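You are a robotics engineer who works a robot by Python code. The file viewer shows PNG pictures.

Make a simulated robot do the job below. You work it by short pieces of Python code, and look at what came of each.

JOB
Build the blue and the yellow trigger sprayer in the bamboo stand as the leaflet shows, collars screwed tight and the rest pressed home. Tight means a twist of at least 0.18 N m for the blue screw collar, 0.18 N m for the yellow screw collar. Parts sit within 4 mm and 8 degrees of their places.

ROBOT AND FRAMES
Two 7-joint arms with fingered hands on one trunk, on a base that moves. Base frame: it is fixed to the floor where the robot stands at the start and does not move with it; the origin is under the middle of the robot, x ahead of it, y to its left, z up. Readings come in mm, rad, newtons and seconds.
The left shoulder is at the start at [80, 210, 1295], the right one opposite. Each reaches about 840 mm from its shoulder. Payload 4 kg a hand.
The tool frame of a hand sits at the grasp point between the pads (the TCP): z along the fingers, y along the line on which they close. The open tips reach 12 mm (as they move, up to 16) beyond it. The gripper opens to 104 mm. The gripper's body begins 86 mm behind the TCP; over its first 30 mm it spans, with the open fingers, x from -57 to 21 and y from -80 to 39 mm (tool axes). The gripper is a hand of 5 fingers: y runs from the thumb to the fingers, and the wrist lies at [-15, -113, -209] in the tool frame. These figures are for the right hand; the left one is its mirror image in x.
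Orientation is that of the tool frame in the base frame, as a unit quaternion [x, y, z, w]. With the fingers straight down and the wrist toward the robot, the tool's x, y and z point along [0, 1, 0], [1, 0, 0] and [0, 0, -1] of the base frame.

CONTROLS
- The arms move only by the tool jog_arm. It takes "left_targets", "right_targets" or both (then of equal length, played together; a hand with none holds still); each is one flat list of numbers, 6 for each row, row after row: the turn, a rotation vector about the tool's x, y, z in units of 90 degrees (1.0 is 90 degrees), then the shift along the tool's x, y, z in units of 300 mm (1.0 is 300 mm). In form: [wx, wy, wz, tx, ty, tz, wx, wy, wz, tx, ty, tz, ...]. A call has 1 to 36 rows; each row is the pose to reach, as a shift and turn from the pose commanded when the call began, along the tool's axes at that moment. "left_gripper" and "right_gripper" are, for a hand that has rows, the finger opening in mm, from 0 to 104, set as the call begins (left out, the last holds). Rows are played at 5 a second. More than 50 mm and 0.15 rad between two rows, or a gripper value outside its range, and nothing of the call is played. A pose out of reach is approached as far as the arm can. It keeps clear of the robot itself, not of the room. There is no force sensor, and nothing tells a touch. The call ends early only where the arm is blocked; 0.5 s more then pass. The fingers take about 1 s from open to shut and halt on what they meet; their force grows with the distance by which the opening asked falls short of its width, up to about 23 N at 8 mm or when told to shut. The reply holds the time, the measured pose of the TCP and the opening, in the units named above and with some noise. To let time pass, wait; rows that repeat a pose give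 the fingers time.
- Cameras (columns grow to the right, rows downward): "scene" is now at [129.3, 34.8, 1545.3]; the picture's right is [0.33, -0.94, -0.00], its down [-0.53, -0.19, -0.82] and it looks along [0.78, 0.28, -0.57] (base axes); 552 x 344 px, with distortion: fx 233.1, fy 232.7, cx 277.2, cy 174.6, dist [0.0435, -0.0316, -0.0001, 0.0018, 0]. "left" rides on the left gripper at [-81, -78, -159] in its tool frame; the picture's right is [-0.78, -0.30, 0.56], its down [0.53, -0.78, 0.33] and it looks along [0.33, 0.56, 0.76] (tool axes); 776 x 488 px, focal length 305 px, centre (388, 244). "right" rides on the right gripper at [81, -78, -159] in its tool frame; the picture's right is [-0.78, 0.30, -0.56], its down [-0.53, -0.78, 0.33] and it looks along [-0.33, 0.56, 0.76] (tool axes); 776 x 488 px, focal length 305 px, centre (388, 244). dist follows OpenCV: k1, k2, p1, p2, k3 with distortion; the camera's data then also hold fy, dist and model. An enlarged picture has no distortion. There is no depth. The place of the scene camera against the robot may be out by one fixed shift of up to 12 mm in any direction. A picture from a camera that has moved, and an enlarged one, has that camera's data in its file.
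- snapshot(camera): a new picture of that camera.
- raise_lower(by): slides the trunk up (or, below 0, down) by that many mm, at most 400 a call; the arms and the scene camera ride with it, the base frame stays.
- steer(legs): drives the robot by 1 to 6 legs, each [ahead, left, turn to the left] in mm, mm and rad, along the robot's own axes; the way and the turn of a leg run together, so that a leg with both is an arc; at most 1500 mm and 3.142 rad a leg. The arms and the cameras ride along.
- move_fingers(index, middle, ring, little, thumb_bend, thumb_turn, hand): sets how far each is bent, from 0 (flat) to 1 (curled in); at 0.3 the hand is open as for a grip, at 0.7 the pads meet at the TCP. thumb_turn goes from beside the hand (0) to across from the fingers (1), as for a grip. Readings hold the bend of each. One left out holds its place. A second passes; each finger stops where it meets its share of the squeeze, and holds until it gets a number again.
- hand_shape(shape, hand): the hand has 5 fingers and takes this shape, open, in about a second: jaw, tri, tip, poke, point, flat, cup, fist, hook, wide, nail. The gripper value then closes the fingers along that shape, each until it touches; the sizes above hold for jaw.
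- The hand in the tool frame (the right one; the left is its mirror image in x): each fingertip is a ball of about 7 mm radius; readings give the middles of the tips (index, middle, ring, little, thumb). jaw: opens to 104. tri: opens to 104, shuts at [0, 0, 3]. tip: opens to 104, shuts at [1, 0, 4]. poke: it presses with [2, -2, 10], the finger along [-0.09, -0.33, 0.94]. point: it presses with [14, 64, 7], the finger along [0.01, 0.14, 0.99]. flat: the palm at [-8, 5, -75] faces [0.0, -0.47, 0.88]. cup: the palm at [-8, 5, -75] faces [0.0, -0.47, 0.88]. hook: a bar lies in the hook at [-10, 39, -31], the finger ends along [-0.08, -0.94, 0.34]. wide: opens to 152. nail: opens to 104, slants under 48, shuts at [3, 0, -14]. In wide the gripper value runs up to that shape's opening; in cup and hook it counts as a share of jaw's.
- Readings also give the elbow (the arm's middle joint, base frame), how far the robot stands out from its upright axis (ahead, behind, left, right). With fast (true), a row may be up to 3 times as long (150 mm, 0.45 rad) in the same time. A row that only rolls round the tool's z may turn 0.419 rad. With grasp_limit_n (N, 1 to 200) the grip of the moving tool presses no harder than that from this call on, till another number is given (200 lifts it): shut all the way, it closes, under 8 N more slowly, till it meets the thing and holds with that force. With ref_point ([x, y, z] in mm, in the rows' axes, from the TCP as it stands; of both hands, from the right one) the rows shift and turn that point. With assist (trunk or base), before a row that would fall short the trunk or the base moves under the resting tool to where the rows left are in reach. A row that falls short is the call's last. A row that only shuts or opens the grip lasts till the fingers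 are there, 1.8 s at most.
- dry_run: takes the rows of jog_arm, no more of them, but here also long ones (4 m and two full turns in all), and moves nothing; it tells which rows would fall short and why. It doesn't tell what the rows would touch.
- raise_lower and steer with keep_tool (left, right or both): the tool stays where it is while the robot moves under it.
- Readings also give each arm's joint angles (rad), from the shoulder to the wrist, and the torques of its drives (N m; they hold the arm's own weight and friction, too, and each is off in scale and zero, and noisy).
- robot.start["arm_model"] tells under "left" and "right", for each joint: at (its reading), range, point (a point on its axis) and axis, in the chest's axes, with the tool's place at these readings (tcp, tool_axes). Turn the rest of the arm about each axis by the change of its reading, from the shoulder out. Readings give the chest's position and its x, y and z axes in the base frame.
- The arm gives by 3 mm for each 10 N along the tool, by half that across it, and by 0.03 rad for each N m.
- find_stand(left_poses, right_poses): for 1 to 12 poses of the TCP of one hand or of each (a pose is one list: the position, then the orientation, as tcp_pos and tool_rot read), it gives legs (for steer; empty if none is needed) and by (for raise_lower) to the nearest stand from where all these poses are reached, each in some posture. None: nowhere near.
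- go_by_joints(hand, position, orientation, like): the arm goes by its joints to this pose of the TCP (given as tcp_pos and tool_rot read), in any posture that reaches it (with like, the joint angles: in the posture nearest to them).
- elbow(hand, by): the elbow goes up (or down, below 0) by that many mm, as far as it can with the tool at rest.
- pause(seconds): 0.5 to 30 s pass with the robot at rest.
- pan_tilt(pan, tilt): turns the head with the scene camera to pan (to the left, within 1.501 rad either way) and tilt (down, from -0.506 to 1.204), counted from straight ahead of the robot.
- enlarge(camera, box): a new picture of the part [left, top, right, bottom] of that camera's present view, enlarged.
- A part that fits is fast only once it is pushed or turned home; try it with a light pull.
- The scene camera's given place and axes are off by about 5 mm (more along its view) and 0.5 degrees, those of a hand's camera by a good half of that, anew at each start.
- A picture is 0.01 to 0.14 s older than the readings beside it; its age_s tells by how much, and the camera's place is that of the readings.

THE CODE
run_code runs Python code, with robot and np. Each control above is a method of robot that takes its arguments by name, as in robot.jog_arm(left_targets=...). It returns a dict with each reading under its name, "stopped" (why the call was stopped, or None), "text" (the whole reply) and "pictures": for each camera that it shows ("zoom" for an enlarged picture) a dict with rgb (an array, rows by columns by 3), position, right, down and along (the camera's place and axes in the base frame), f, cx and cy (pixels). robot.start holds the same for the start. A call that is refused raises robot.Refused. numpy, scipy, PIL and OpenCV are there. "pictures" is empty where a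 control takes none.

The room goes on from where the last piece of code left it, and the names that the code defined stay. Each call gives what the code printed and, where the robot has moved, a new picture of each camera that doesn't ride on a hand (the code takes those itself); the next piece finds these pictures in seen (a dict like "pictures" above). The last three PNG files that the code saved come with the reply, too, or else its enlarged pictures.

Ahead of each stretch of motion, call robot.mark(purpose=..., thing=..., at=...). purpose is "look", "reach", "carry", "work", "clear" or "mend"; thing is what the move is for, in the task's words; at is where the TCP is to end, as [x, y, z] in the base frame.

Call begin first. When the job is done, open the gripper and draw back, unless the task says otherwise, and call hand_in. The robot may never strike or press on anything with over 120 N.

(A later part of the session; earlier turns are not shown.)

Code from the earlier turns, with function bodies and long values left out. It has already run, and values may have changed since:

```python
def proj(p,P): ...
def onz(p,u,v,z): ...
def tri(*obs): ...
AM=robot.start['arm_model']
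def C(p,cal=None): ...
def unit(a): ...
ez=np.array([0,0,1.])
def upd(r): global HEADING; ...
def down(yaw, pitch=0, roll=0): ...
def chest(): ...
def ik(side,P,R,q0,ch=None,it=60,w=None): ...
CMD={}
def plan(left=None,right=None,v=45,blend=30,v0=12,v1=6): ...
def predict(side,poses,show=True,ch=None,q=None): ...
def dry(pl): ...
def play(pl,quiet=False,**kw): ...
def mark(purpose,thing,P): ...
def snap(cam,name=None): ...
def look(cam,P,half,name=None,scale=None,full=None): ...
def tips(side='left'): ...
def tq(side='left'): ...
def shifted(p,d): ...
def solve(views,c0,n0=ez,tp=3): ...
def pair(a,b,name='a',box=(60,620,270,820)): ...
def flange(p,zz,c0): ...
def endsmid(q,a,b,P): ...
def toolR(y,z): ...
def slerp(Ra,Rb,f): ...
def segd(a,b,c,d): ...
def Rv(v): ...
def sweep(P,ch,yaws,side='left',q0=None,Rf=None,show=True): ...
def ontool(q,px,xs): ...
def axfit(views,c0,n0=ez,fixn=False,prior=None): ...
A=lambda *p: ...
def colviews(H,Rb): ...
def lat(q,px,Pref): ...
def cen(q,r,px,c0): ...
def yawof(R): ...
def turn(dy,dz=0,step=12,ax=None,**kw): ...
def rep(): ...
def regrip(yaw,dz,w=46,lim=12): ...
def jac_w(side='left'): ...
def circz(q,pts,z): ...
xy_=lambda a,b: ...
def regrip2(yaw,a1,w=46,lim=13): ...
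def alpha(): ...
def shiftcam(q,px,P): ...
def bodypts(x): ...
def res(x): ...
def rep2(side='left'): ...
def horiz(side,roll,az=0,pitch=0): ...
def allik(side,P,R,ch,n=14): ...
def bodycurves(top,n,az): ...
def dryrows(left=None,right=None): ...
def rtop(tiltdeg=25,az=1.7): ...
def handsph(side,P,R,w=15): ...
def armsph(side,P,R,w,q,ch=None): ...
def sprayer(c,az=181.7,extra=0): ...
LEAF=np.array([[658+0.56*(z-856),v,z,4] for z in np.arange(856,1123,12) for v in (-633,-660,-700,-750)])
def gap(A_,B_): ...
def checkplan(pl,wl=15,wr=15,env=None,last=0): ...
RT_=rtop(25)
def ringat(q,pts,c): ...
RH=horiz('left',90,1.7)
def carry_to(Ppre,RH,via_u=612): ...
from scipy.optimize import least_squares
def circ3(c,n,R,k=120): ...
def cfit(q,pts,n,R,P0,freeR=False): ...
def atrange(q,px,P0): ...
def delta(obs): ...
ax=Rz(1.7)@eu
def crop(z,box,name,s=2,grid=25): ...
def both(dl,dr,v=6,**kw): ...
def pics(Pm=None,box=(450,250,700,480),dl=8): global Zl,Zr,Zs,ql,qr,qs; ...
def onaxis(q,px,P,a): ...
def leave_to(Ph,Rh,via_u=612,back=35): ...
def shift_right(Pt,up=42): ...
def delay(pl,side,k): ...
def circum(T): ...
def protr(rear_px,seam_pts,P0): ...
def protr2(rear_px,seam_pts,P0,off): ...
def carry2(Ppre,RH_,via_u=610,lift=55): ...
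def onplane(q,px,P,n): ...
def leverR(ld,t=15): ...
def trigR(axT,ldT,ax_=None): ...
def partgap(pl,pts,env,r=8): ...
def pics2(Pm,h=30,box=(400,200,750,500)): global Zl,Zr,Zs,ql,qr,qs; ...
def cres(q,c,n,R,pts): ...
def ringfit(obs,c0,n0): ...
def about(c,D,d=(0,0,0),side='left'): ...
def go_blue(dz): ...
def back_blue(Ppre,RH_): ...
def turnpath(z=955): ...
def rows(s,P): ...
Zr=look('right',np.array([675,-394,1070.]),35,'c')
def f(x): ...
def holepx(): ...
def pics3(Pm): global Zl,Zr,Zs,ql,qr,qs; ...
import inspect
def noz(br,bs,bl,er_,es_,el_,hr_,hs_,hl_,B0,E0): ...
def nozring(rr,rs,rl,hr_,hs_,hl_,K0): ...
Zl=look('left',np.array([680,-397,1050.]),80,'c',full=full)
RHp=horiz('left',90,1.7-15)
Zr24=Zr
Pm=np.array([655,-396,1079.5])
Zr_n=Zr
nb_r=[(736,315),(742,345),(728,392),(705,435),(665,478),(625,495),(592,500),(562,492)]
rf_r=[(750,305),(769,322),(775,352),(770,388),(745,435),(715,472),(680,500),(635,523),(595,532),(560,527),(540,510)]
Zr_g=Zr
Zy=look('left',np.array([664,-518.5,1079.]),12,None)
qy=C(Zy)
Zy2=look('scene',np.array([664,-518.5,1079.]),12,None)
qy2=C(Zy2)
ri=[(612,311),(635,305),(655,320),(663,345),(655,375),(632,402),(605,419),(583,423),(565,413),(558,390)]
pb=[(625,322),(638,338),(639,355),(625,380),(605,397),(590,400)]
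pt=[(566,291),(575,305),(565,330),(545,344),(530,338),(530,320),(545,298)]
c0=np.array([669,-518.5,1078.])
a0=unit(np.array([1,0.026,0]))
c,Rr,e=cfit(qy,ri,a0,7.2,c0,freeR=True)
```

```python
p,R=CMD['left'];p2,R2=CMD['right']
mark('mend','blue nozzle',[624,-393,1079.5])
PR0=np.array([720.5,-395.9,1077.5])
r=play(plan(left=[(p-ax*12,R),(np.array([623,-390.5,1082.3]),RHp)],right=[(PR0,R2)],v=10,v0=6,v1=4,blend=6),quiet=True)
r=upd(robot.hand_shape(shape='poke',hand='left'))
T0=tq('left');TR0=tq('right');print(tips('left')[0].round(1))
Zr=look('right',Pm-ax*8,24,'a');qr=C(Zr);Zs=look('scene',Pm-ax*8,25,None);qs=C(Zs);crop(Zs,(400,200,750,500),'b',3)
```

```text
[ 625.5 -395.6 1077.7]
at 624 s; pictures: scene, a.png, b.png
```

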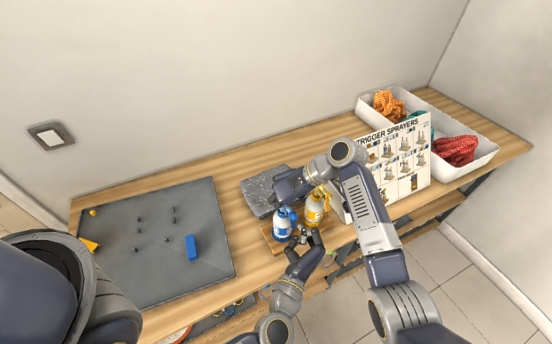

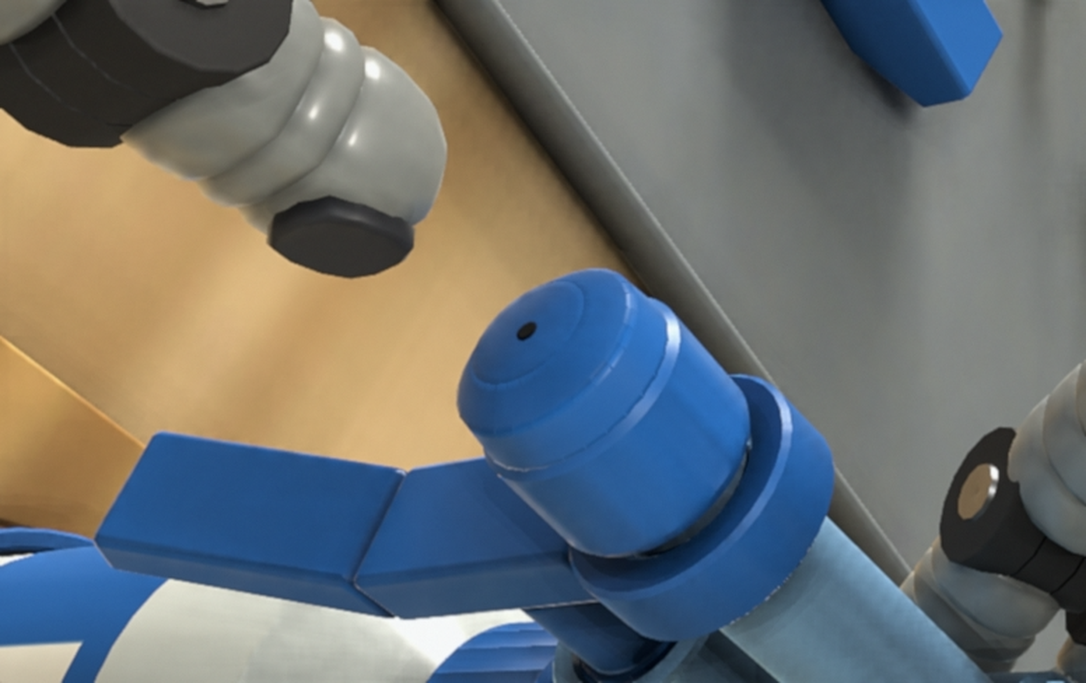

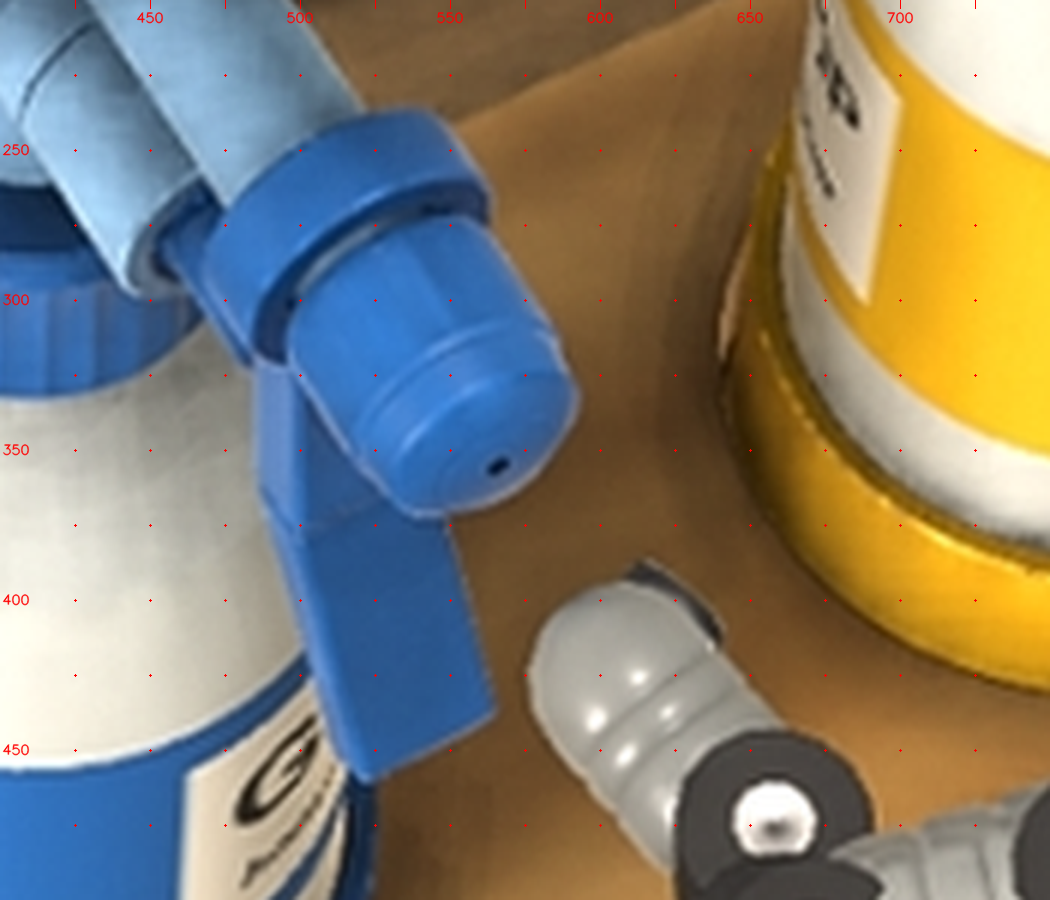

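```python
Hh,e=tri((qr,526,330),(qs,566,355));print(Hh.round(1),e)
F_,e=tri((qr,355,143),(qs,608,426));print(F_.round(1),e)
print(delta([(qr,atrange(qr,(355,143),F_),atrange(qr,(526,330),Hh),1),(qs,atrange(qs,(608,426),F_),atrange(qs,(566,355),Hh),1)]))
nozring([(833,475),(822,535),(780,592),(722,630)],[(477,265),(500,245),(524,236),(541,237)],None,(526,330),(566,355),None,Hh+ax*24)
```

```text
[ 644.7 -397.  1079.8] [0.4, 0.4]
[ 625.8 -396.6 1080. ] [0.8, 0.8]
(array([19.  , -0.36, -0.42]), array([[ 0.34, -0.05,  0.18],
       [-0.34,  0.05, -0.18]]))
[ 669.6 -397.1 1080. ] 1.9
[ 669.7 -395.7 1080.1] 0.7
hole->ring back (array([25.97,  0.82, -1.29]), array([[ 0.22, -0.07,  0.14],
       [-0.22,  0.07, -0.14]]))
at 624 s; pictures: none, as the robot has not moved
```

```python
mark('work','blue nozzle',[640,-394,1079])
p,R=CMD['left'];p2,R2=CMD['right']
r=play(plan(left=[(np.array([636,-391.0,1082.3]),R),(np.array([646.5,-390.4,1081.6]),R)],right=[(np.array([716,-396.0,1077.5]),R2)],v=5,v0=4,v1=2,blend=3),quiet=True)
rep2('left');rep2('right');print(tips('left')[0].round(1),tips('right').round(1)[[0,1,4]]);pics3(Pm-ax*3)
```

```text
tcp [ 641.  -396.4 1078.4] m-c [-5.5 -6.  -3.2] F [12.4  0.4 -1.4] open 0.0
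tcp [ 719.6 -395.7 1078.3] m-c [3.6 0.3 0.8] F [-8.1 -2.  -0.6] open 9.5
[ 643.6 -398.2 1076.7] [[ 713.2 -381.8 1070.6]
 [ 729.7 -385.1 1077.6]
 [ 723.3 -408.6 1077.4]]
at 625 s; pictures: scene, b.png, c.png, a.png
```

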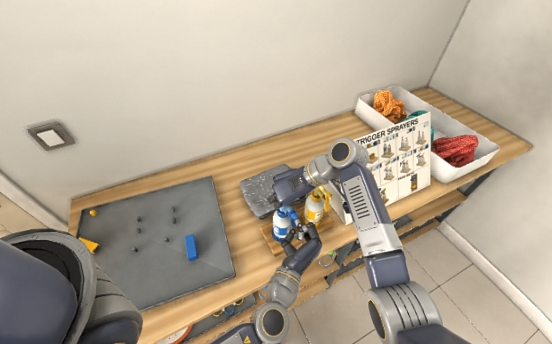

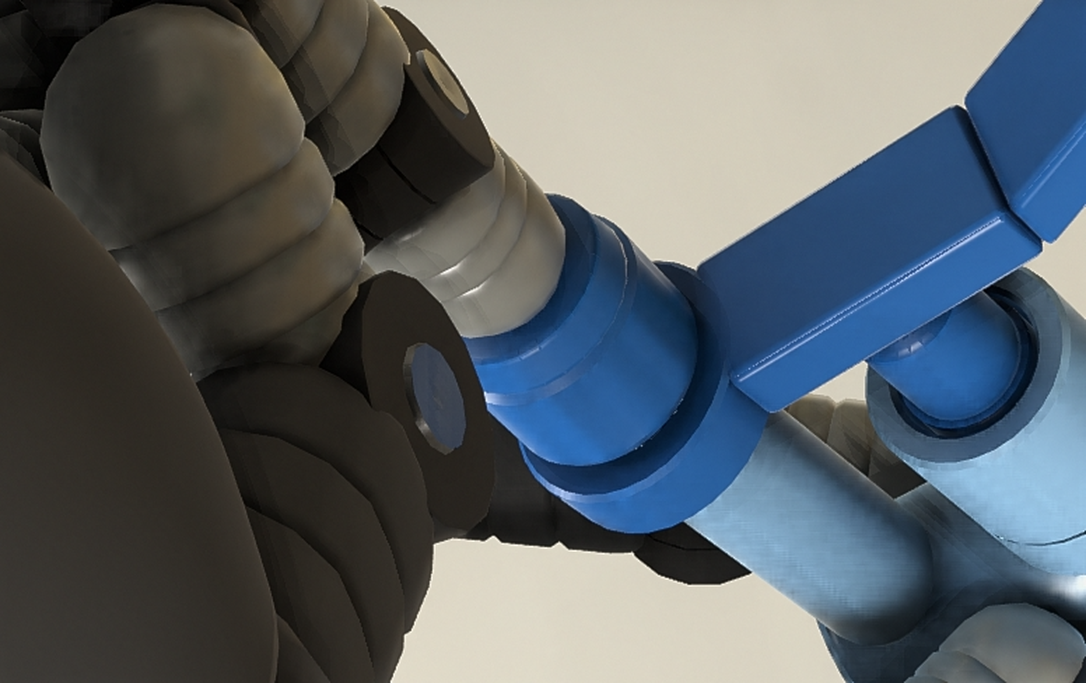

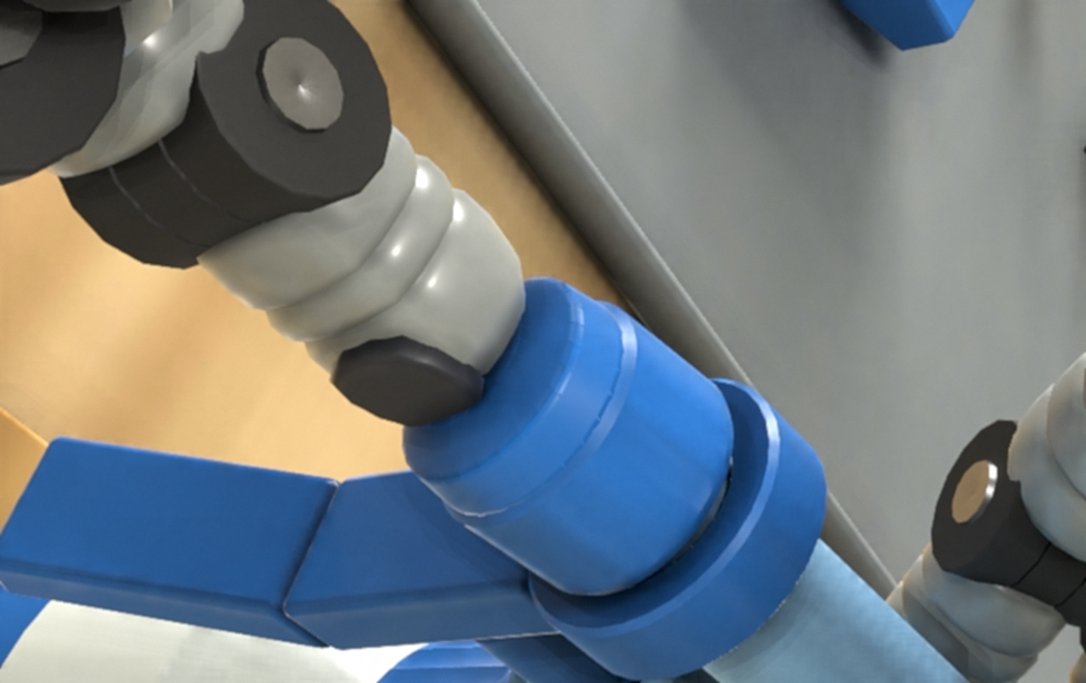

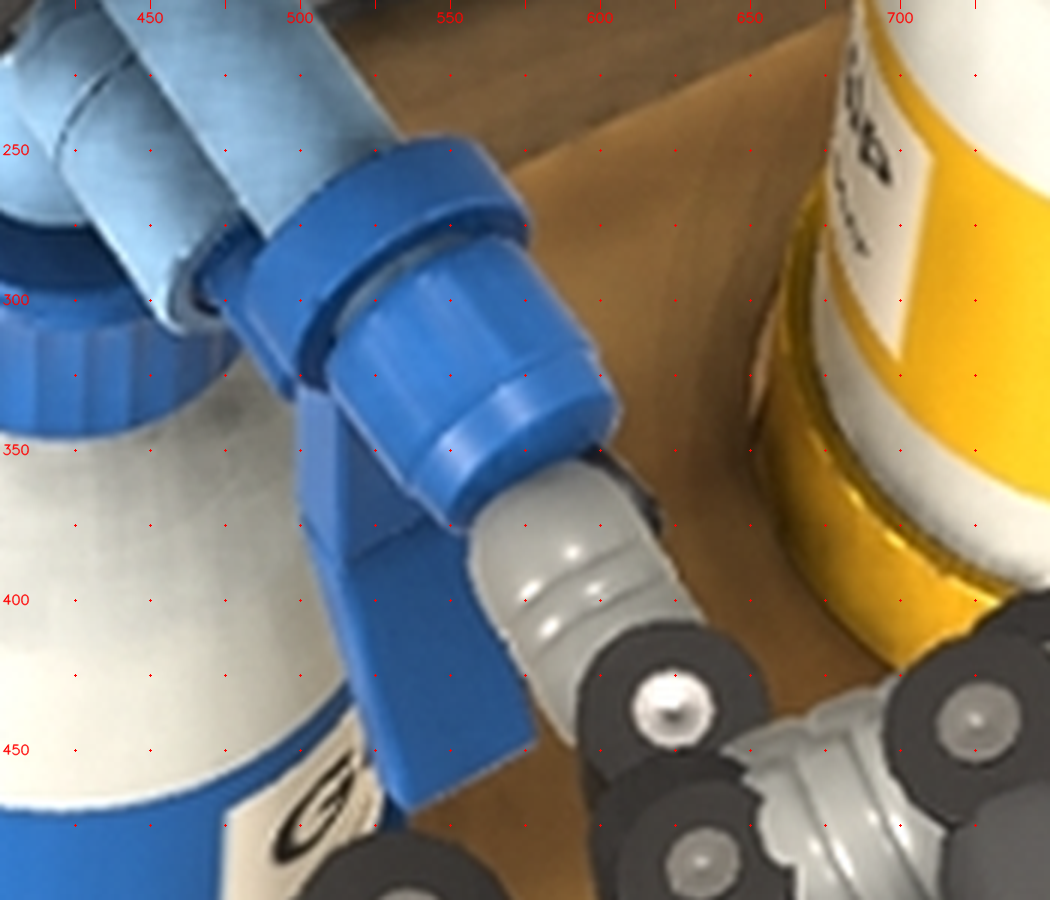

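```python
r=both(ax*9.5+[0,1.3,0.6],-ax*6.5,v=4)
rep2('left');rep2('right');print(tips('left')[0].round(1),tips('right').round(1)[[0,1,4]]);pics3(Pm-ax*3)
```

```text
tcp [ 640.9 -394.7 1078.8] m-c [-15.1  -5.8  -3.4] F [26.4  1.  -3.5] open 0.0
tcp [ 715.3 -396.4 1079.3] m-c [ 5.8 -0.2  1.8] F [-17.6  -3.1   0.2] open 9.2
[ 642.5 -396.7 1076.6] [[ 709.1 -382.5 1071.6]
 [ 727.2 -386.3 1081.2]
 [ 720.  -409.4 1079.8]]
at 626 s; pictures: scene, b.png, c.png, a.png
```

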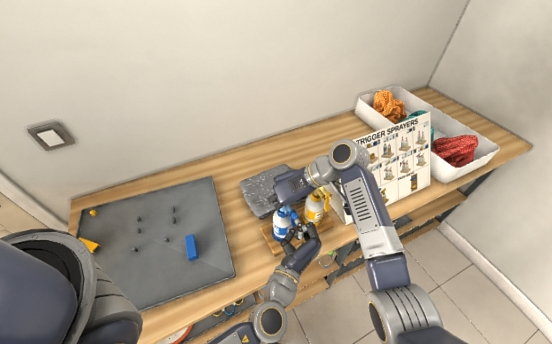

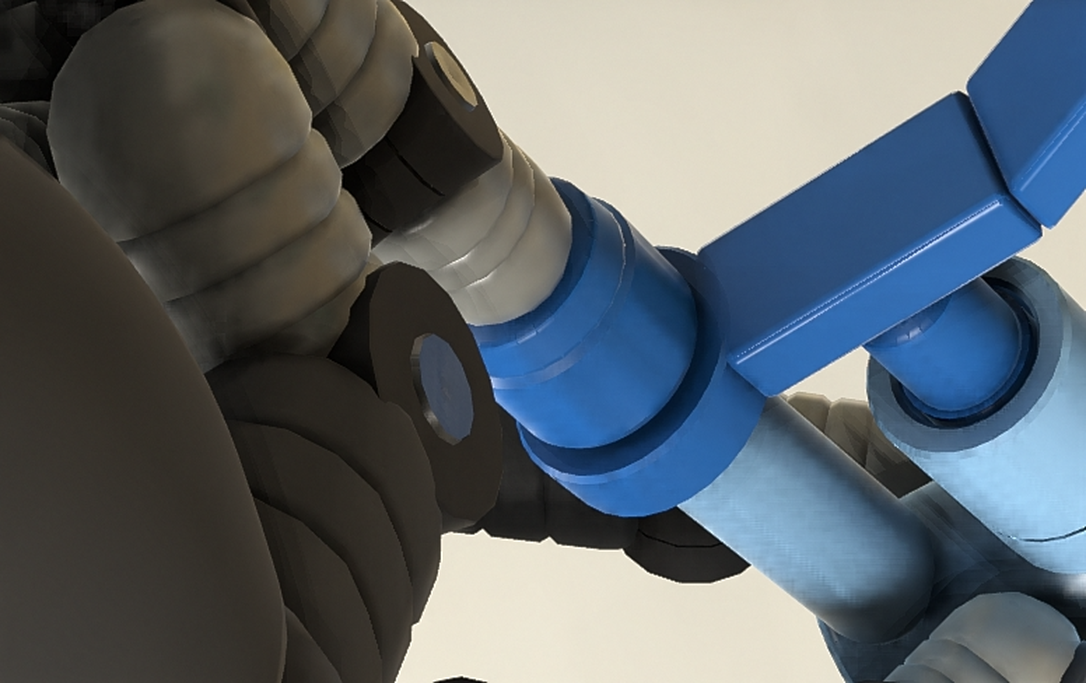

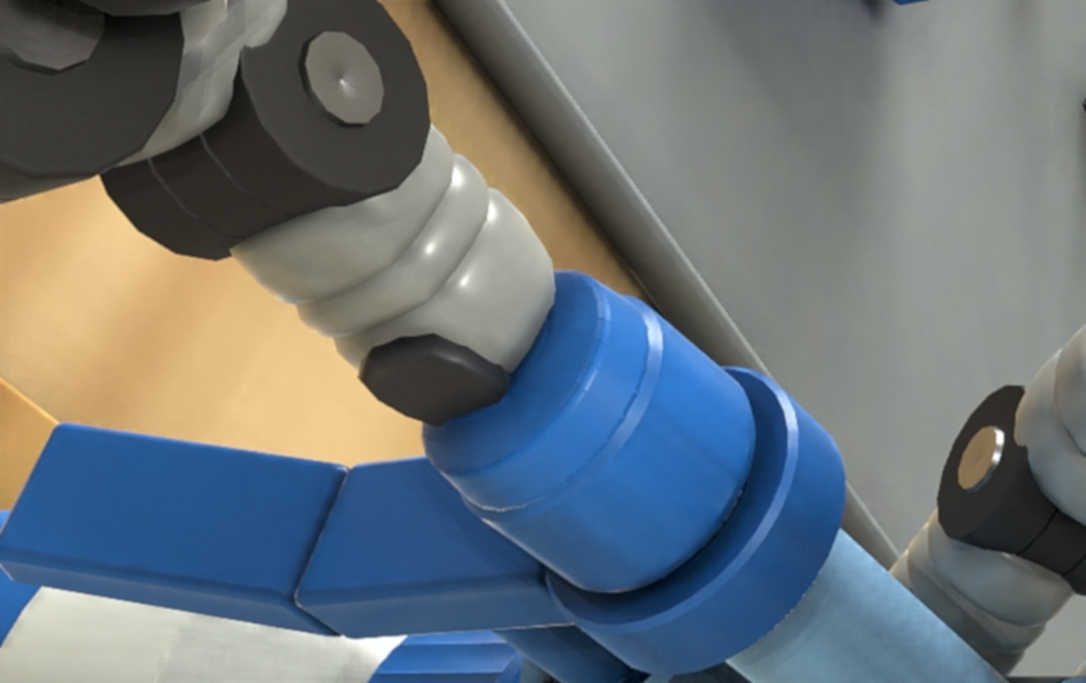

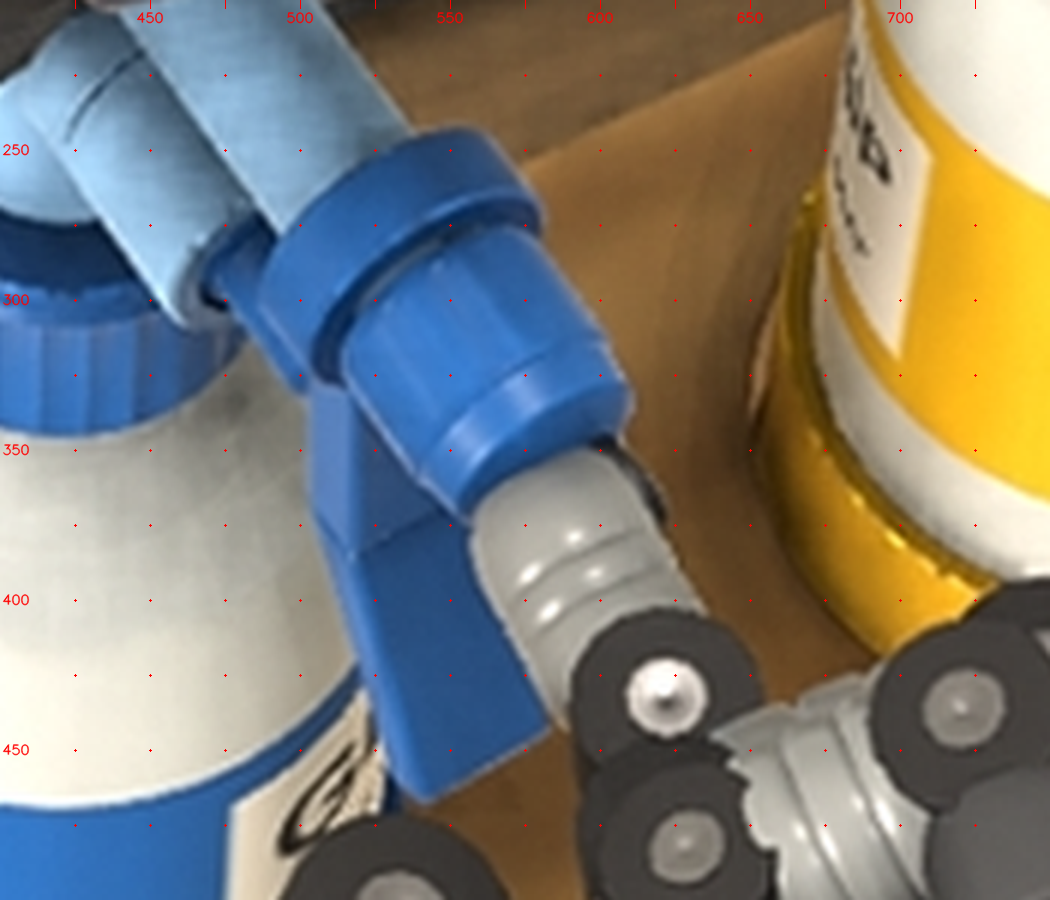

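```python
Zr26=Zr;Zl26=Zl
crop(Zr24,(520,300,860,640),'a',3);crop(Zr26,(520,340,860,680),'b',3)
```

```text
at 626 s; pictures: a.png, b.png
```

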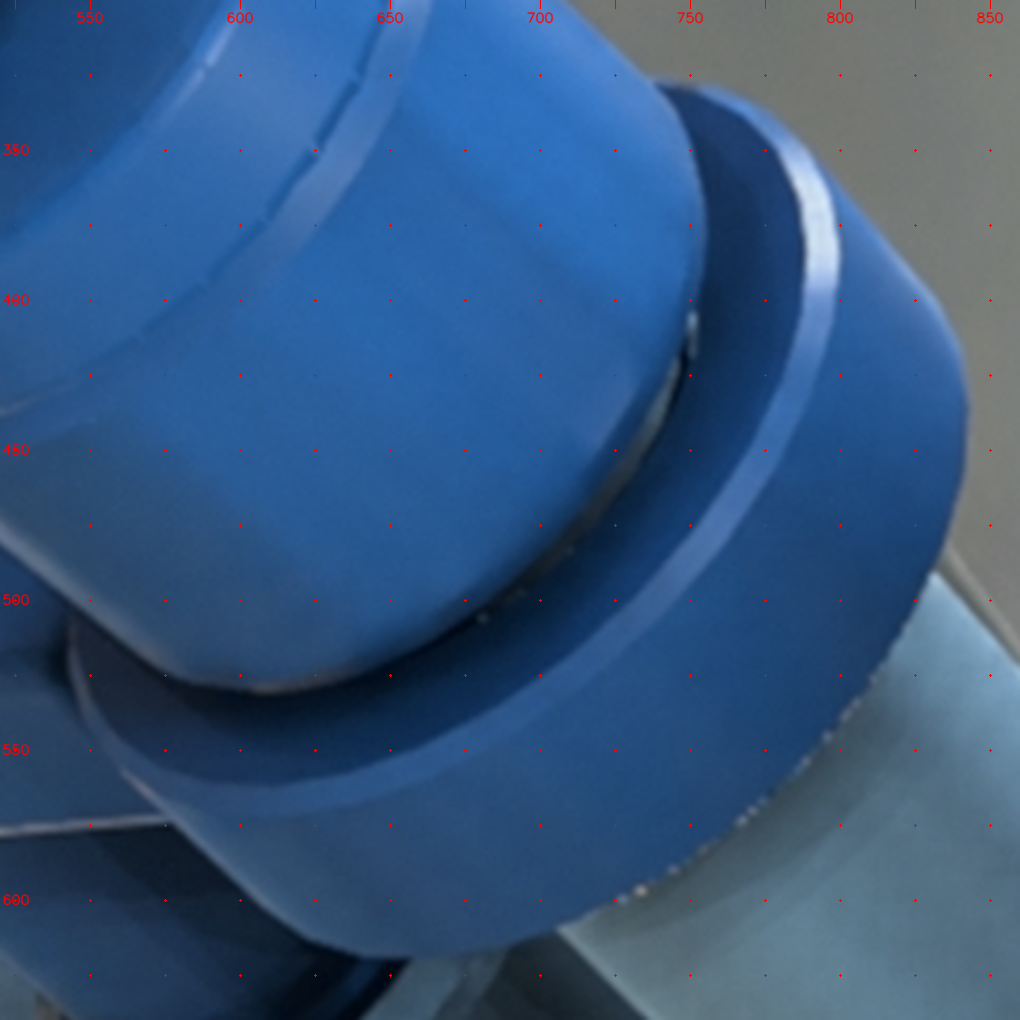

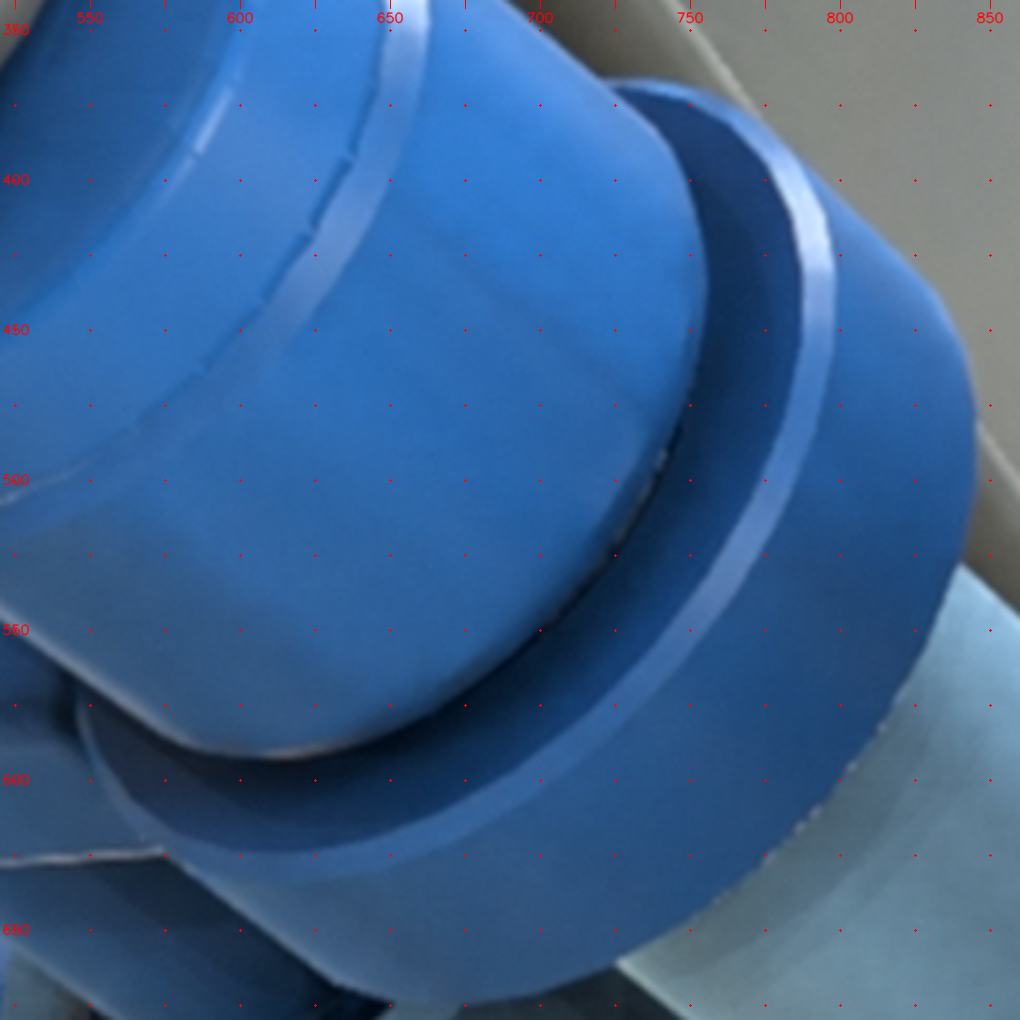

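```python
from scipy.ndimage import map_coordinates,gaussian_filter
def edgepts(Z,q,c,n,R,ang,w=5,sign=0):
    g=gaussian_filter(Z['rgb'].astype(float).sum(2),0.8);cv=np.array(proj(q,circ3(c,n,R,360)));cen=proj(q,c);out=[]
    for k in range(0,359,4):
        p=cv[k];t=unit(cv[k+1]-cv[k]);nn=np.array([t[1],-t[0]]);nn*=np.sign(nn@(p-cen))
        a=np.degrees(np.arctan2(nn[1],nn[0]))
        if not ang[0]<a<ang[1]: continue
        s=np.arange(-w,w+.01,.1);v=map_coordinates(g,[p[1]+s*nn[1],p[0]+s*nn[0]],order=3,prefilter=False);d=np.gradient(v)
        i=np.argmax(d*sign if sign else np.abs(d));out.append(p+s[i]*nn)
    return np.array(out)
def gapfit(Z,rf,nb,yaw,c0):
    q=C(Z);a0=unit(np.array([1,np.tan(np.radians(yaw)),0]))
    c=cfit(q,rf,a0,10.25,c0)[0];e=edgepts(Z,q,c,a0,10.25,(-50,100),4,1);c,R_,r1=cfit(q,e,a0,10.25,c)
    b=cfit(q,nb,a0,8.85,c-a0*1.5)[0];e=edgepts(Z,q,b,a0,8.85,(-20,80),4,-1);b,R_,r2=cfit(q,e,a0,8.85,b)
    d=unit(c-q['position']);ap=a0-d*(a0@d);l=unit(np.cross(d,ap));D=c-b
    print('gap %.2f lateral %.2f'%(D@ap/(ap@ap),D@l),round(r1,1),round(r2,1),'view angle',np.degrees(np.arccos(a0@d)).round(1))
gapfit(Zr24,[(783,355),(789,390),(775,440),(735,495),(680,540),(610,562)],[(755,375),(745,420),(715,470),(660,515),(610,530)],-1,np.array([667,-394,1080.]))
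gapfit(Zr26,[(780,410),(788,450),(775,500),(735,555),(680,603),(615,624)],[(756,435),(748,478),(718,530),(665,578),(615,592)],3.5,np.array([666,-399,1080.]))
gapfit(Zr_n,rf_r,nb_r,1.2,np.array([665.5,-394.5,1080.]))
```

```text
gap 1.56 lateral -0.30 1.2 4.8 view angle 55.5
gap 1.57 lateral -0.20 1.4 1.8 view angle 52.1
gap 1.52 lateral -0.18 1.6 4.1 view angle 55.7
at 626 s; pictures: none, as the robot has not moved
```

```python
Zs=look('scene',np.array([1110,200,875.]),40,'a');qs=C(Zs)
fr=snap('right');print(proj(C(fr),[1110,200,875.]))
Zr=look('right',np.array([1110,200,875.]),40,'b',full=fr);qr=C(Zr)
print(RT_.round(2))
```

```text
[448.78 183.24]
[[-0.91 -0.03  0.42]
 [-0.03  1.    0.01]
 [-0.42  0.   -0.91]]
at 626 s; pictures: a.png, b.png
```

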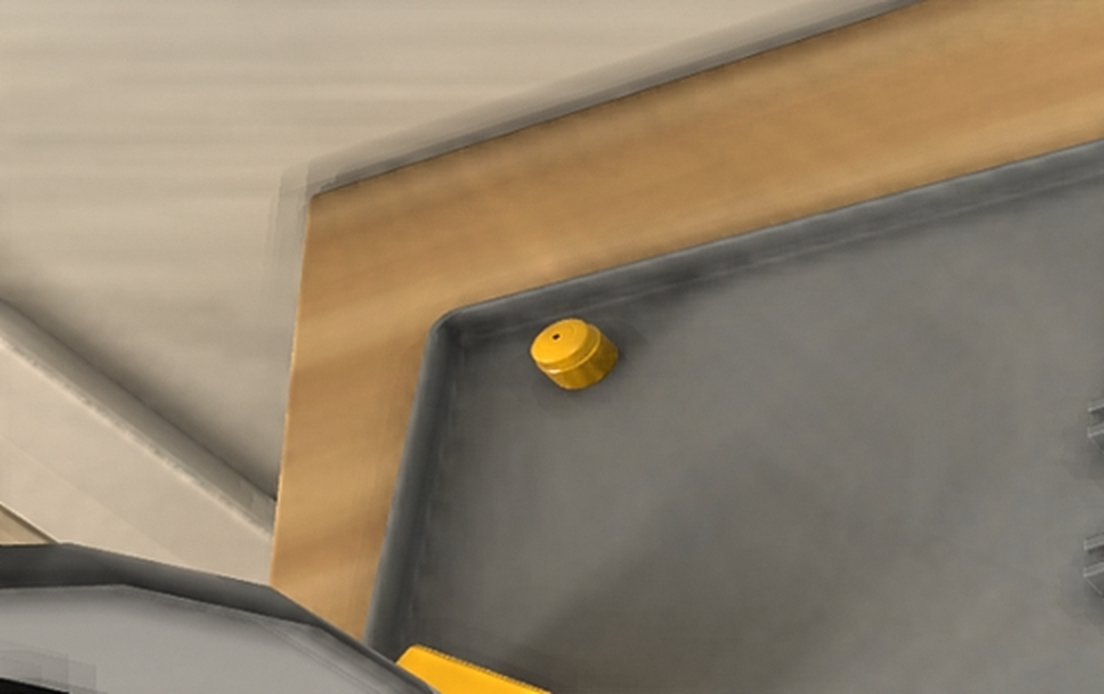

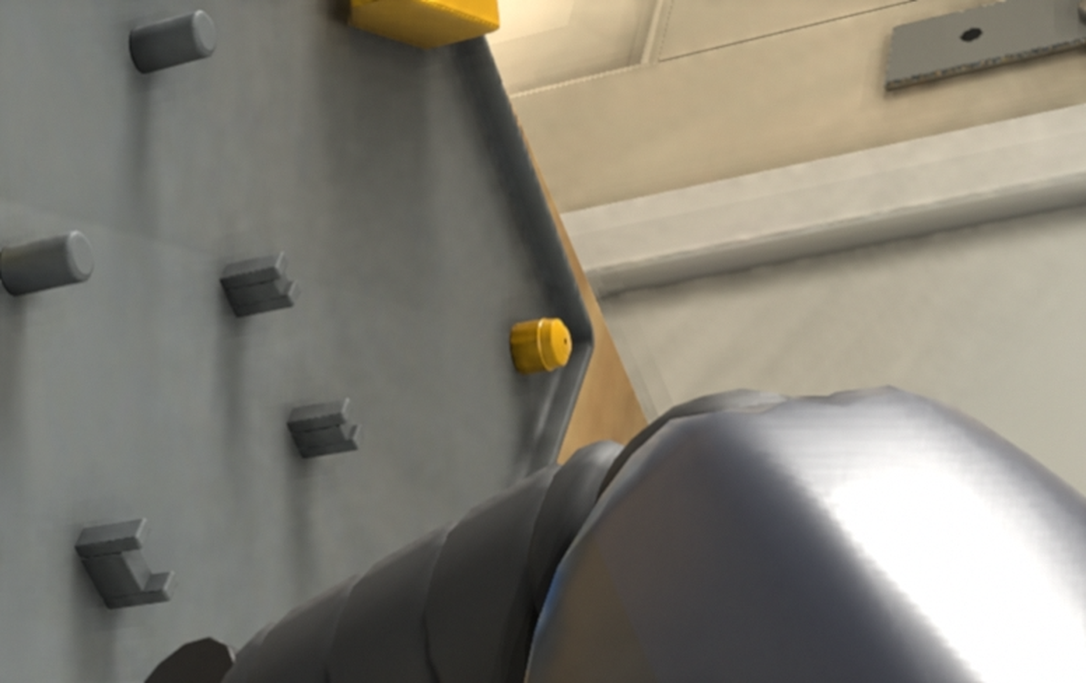

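```python
N_,e=tri((qs,556,337),(qr,564,341));print(N_.round(1),e,onz(qs,556,337,880),onz(qr,564,341,881))
for px in ((440,315),(750,238),(1000,168),(370,620)): print('rim',onz(qs,*px,872).round(0))
for px in ((465,345),(750,265),(398,640)): print('floor edge',onz(qs,*px,864).round(0))
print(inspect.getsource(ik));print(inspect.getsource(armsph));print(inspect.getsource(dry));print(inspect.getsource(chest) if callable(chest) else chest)
```

```text
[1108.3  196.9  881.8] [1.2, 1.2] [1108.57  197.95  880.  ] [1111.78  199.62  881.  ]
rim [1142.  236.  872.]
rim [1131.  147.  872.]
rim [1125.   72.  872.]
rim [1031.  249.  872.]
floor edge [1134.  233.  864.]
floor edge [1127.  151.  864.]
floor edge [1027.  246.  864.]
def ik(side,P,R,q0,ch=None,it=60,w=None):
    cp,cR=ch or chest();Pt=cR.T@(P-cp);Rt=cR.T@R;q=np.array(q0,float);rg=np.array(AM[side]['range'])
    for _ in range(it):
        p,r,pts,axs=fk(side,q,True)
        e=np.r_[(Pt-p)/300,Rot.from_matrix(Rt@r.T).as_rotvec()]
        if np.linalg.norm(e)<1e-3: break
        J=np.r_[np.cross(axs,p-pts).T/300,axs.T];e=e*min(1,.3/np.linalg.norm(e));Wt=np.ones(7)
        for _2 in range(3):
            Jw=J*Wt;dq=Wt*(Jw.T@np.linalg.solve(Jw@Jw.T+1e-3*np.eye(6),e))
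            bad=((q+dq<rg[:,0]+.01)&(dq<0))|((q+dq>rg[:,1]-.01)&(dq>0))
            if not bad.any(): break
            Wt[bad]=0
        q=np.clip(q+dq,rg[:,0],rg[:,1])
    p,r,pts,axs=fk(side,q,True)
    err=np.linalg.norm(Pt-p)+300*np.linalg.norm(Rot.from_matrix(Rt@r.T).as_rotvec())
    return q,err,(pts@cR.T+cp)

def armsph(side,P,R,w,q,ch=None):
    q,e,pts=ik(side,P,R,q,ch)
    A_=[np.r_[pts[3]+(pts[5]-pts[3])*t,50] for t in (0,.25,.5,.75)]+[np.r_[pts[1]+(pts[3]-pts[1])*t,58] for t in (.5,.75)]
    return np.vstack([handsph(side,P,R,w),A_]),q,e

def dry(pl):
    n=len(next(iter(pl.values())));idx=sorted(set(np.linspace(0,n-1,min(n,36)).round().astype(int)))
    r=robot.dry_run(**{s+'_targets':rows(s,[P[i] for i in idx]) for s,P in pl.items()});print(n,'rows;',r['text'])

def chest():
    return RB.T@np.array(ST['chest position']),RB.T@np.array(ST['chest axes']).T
at 626 s; pictures: none, as the robot has not moved
```

```python
NY=np.array([1109,198.]);RN=down(50)
p,R=CMD['left'];p2,R2=CMD['right'];print(p,p2)
sav=dict(CMD)
CMD['left']=(p-ax*17+[0,0.8,0],R);CMD['right']=(np.array([720.8,-396,1077.5]),R2)
def mk():
    p,R=CMD['left'];p2,R2=CMD['right']
    Rm1=down(-55); Rm2=slerp(down(-80),RH,0.45); Rm3=slerp(down(-88),RH,0.85)
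    WL=[(p-ax*24,R),(np.array([610,-365,1083.]),slerp(Rm3,R,0.3)),(np.array([624,-312,1070.]),Rm2),(np.array([695,-230,1078.]),Rm1),(np.array([900,-20,1095.]),down(0)),(np.array([NY[0]-1,NY[1]+2.5,1103.]),RN)]
    PYh=np.array([724,-519,1077.5])-RT_[:,2]*44
    WR=[(p2-R2[:,2]*44,R2),(PYh,RT_)]
    return WL,WR
WL,WR=mk()
pl=plan(left=WL,right=WR,v=42,v0=8,v1=6,blend=25)
ENV=np.vstack([sprayer((716,-395),extra=3),sprayer((719,-518),extra=2),LEAF])
checkplan(pl,0,38,ENV)
o=predict('left',pl['left']);o2=predict('right',pl['right'])
cp,cR=chest();ch=(cp-ez*183,cR)
predict('left',[(np.array([*NY,z]),RN) for z in (920,900,879)],ch=ch,q=o[-1][0]);predict('right',[pl['right'][-1]],ch=ch,q=o2[-1][0])
CMD.update(sav)
```

```text
[ 656.   -388.82 1082.2 ] [ 709.5  -396.19 1077.5 ]
arm-arm (47, 12, 5) row 9 of 32
left-env (1, 0, 47) row 0 of 32
right-env (7, 0, 12) row 0 of 32
{'left': array([ 1.06,  1.21,  0.22,  0.43, -0.54, -1.07,  0.58]), 'right': array([-0.17,  1.  , -0.13,  0.82,  0.89, -1.77, -2.07])}
  0 err 0 [-0.29 -0.42 -0.41  1.78 -1.99 -0.62  0.31] elb [ 423.   67. 1131.] wr [ 453. -230. 1097.]
  8 err 0 [ 0.06 -0.52 -0.62  2.23 -0.8  -0.91 -0.4 ] elb [ 368.   56. 1144.] wr [ 475. -212. 1226.]
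  16 err 0 [ 0.57 -0.11 -0.05  2.29  0.32 -1.61 -0.46] elb [ 431.  -47. 1101.] wr [ 657. -108. 1290.]
  24 err 0 [ 0.85  0.5   0.21  1.67 -0.05 -1.51 -0.1 ] elb [ 608.  -55. 1124.] wr [ 834.   23. 1306.]
  31 err 0 [ 1.06  1.21  0.22  0.43 -0.54 -1.07  0.58] elb [ 747.   12. 1274.] wr [1024.  123. 1312.]
  0 err 0 [-0.38  0.8  -0.16  1.06  0.85 -1.59 -1.85] elb [ 369. -439. 1173.] wr [ 644. -508. 1275.]
  8 err 0 [-0.35  0.8  -0.16  1.17  0.86 -1.69 -1.78] elb [ 369. -444. 1175.] wr [ 629. -515. 1307.]
  16 err 0 [-0.28  0.86 -0.14  1.08  0.88 -1.74 -1.87] elb [ 374. -463. 1187.] wr [ 629. -558. 1313.]
  24 err 0 [-0.22  0.94 -0.13  0.94  0.89 -1.76 -1.99] elb [ 379. -483. 1204.] wr [ 632. -604. 1313.]
  31 err 0 [-0.17  1.   -0.13  0.82  0.89 -1.77 -2.07] elb [ 384. -498. 1219.] wr [ 634. -635. 1313.]
  0 err 0 [ 1.06  1.21  0.22  0.43 -0.55 -1.07  0.59] elb [ 747.   11. 1091.] wr [1025.  121. 1129.]
  1 err 0 [ 1.06  1.2   0.21  0.38 -0.55 -1.03  0.61] elb [ 745.   12. 1087.] wr [1025.  121. 1109.]
  2 err 0 [ 1.07  1.19  0.21  0.33 -0.56 -0.97  0.65] elb [ 744.   13. 1085.] wr [1025.  121. 1088.]
  0 err 0 [-0.08  1.38 -0.37  0.8   1.25 -1.9  -1.77] elb [ 404. -550. 1140.] wr [ 634. -635. 1313.]
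at 626 s; pictures: none, as the robot has not moved
```

```python
print(np.array(AM['right']['range']).round(2).tolist())
p,R=CMD['left'];p2,R2=CMD['right']
mark('clear','blue nozzle',[624,-393,1079])
r=play(plan(left=[(p-ax*17+[0,0.8,0],R)],right=[(np.array([720.8,-396,1077.5]),R2)],v=6,v0=4,v1=4),quiet=True)
rep2('left');rep2('right')
Zr=look('right',np.array([690,-397,1075.]),45,'b');Zs=look('scene',np.array([690,-397,1070.]),50,'a');qs=C(Zs);qr=C(Zr)
```

```text
[[-1.87, 1.87], [-1.15, 2.16], [-2.57, 2.57], [0.03, 2.57], [-2.86, 2.86], [-2.01, 2.01], [-3.0, 3.0]]
tcp [ 640.4 -392.  1080.2] m-c [ 1.4 -3.4 -2. ] F [ 1.6  0.1 -0.6] open 0.0
tcp [ 719.  -396.4 1079.5] m-c [-1.8 -0.4  2. ] F [-1.5 -0.8  1.1] open 9.6
at 627 s; pictures: scene, b.png, a.png
```

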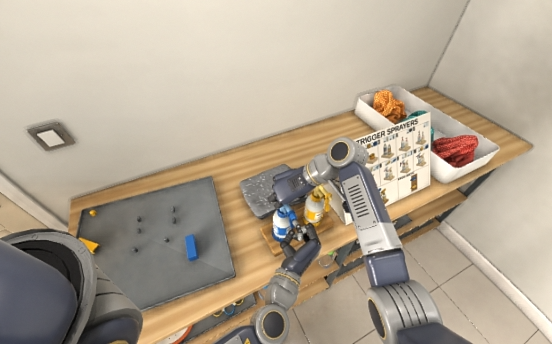

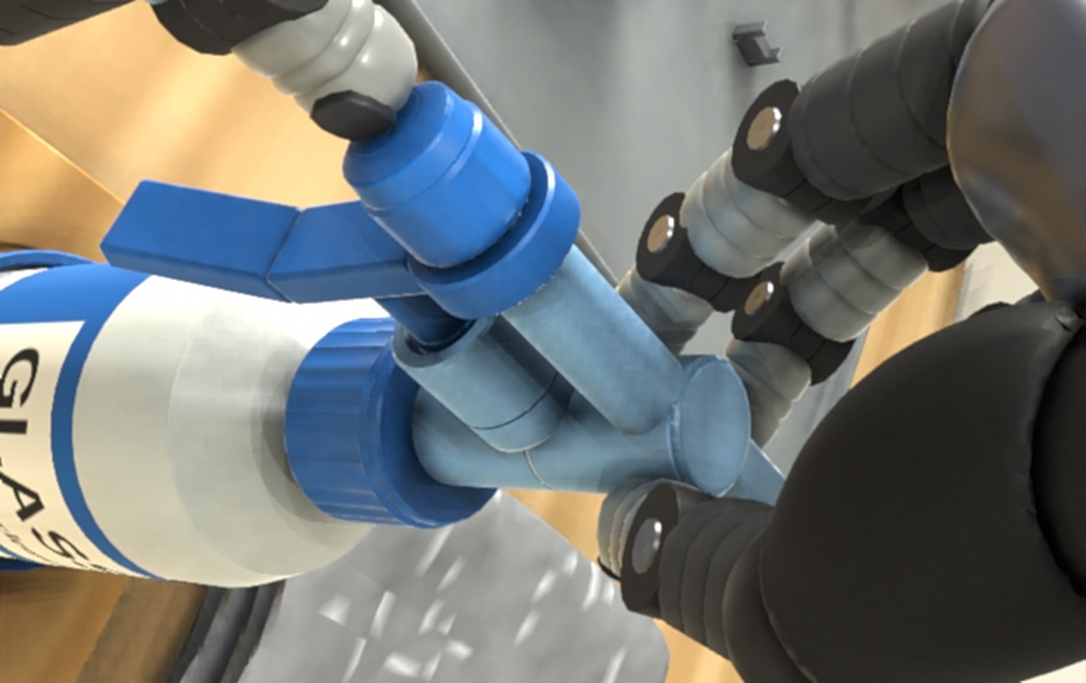

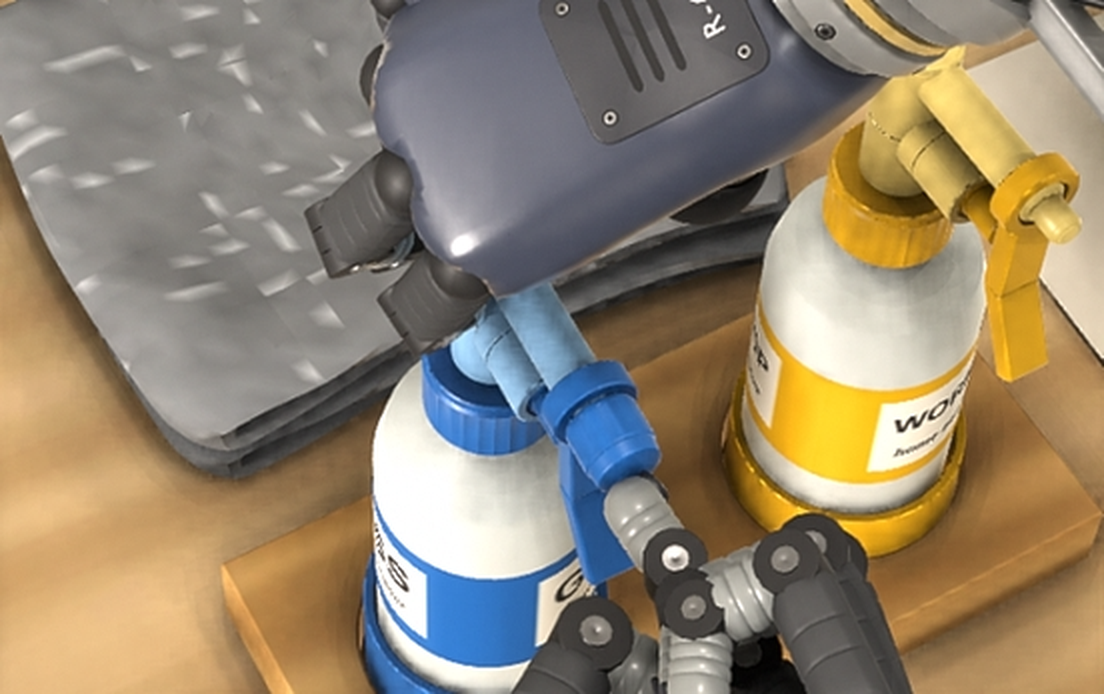

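```python
WL,WR=mk()
pl=plan(left=WL,right=WR,v=42,v0=8,v1=6,blend=25)
mark('reach','yellow nozzle',[NY[0],NY[1],1102])
r=play(pl,right_gripper=38)
r=upd(robot.hand_shape(shape='tip',hand='left'))
Zs=look('scene',np.array([690,-450,1040.]),90,'a');Zl=look('left',np.array([*NY,875.]),60,'b');ql=C(Zl)
```

```text
t 634.4 left tcp [1110.6  197.  1102.7] meas-cmd [ 2.6 -3.5 -0.3] rot [0.26 0.01 0.01] open 0.0 q [1.052, 1.185, 0.213, 0.489, -0.531, -1.098, 0.569] elb [ 745.    9. 1268.] chest z 1398.8
t 634.4 right tcp [ 704.  -518.9 1119.1] meas-cmd [-1.4  0.7  1.7] rot [ 0.08  0.19 -0.23] open 36.8 q [-0.168, 0.984, -0.131, 0.869, 0.899, -1.787, -2.056] elb [ 379. -497. 1214.] chest z 1398.8
at 636 s; pictures: scene, a.png, b.png
```

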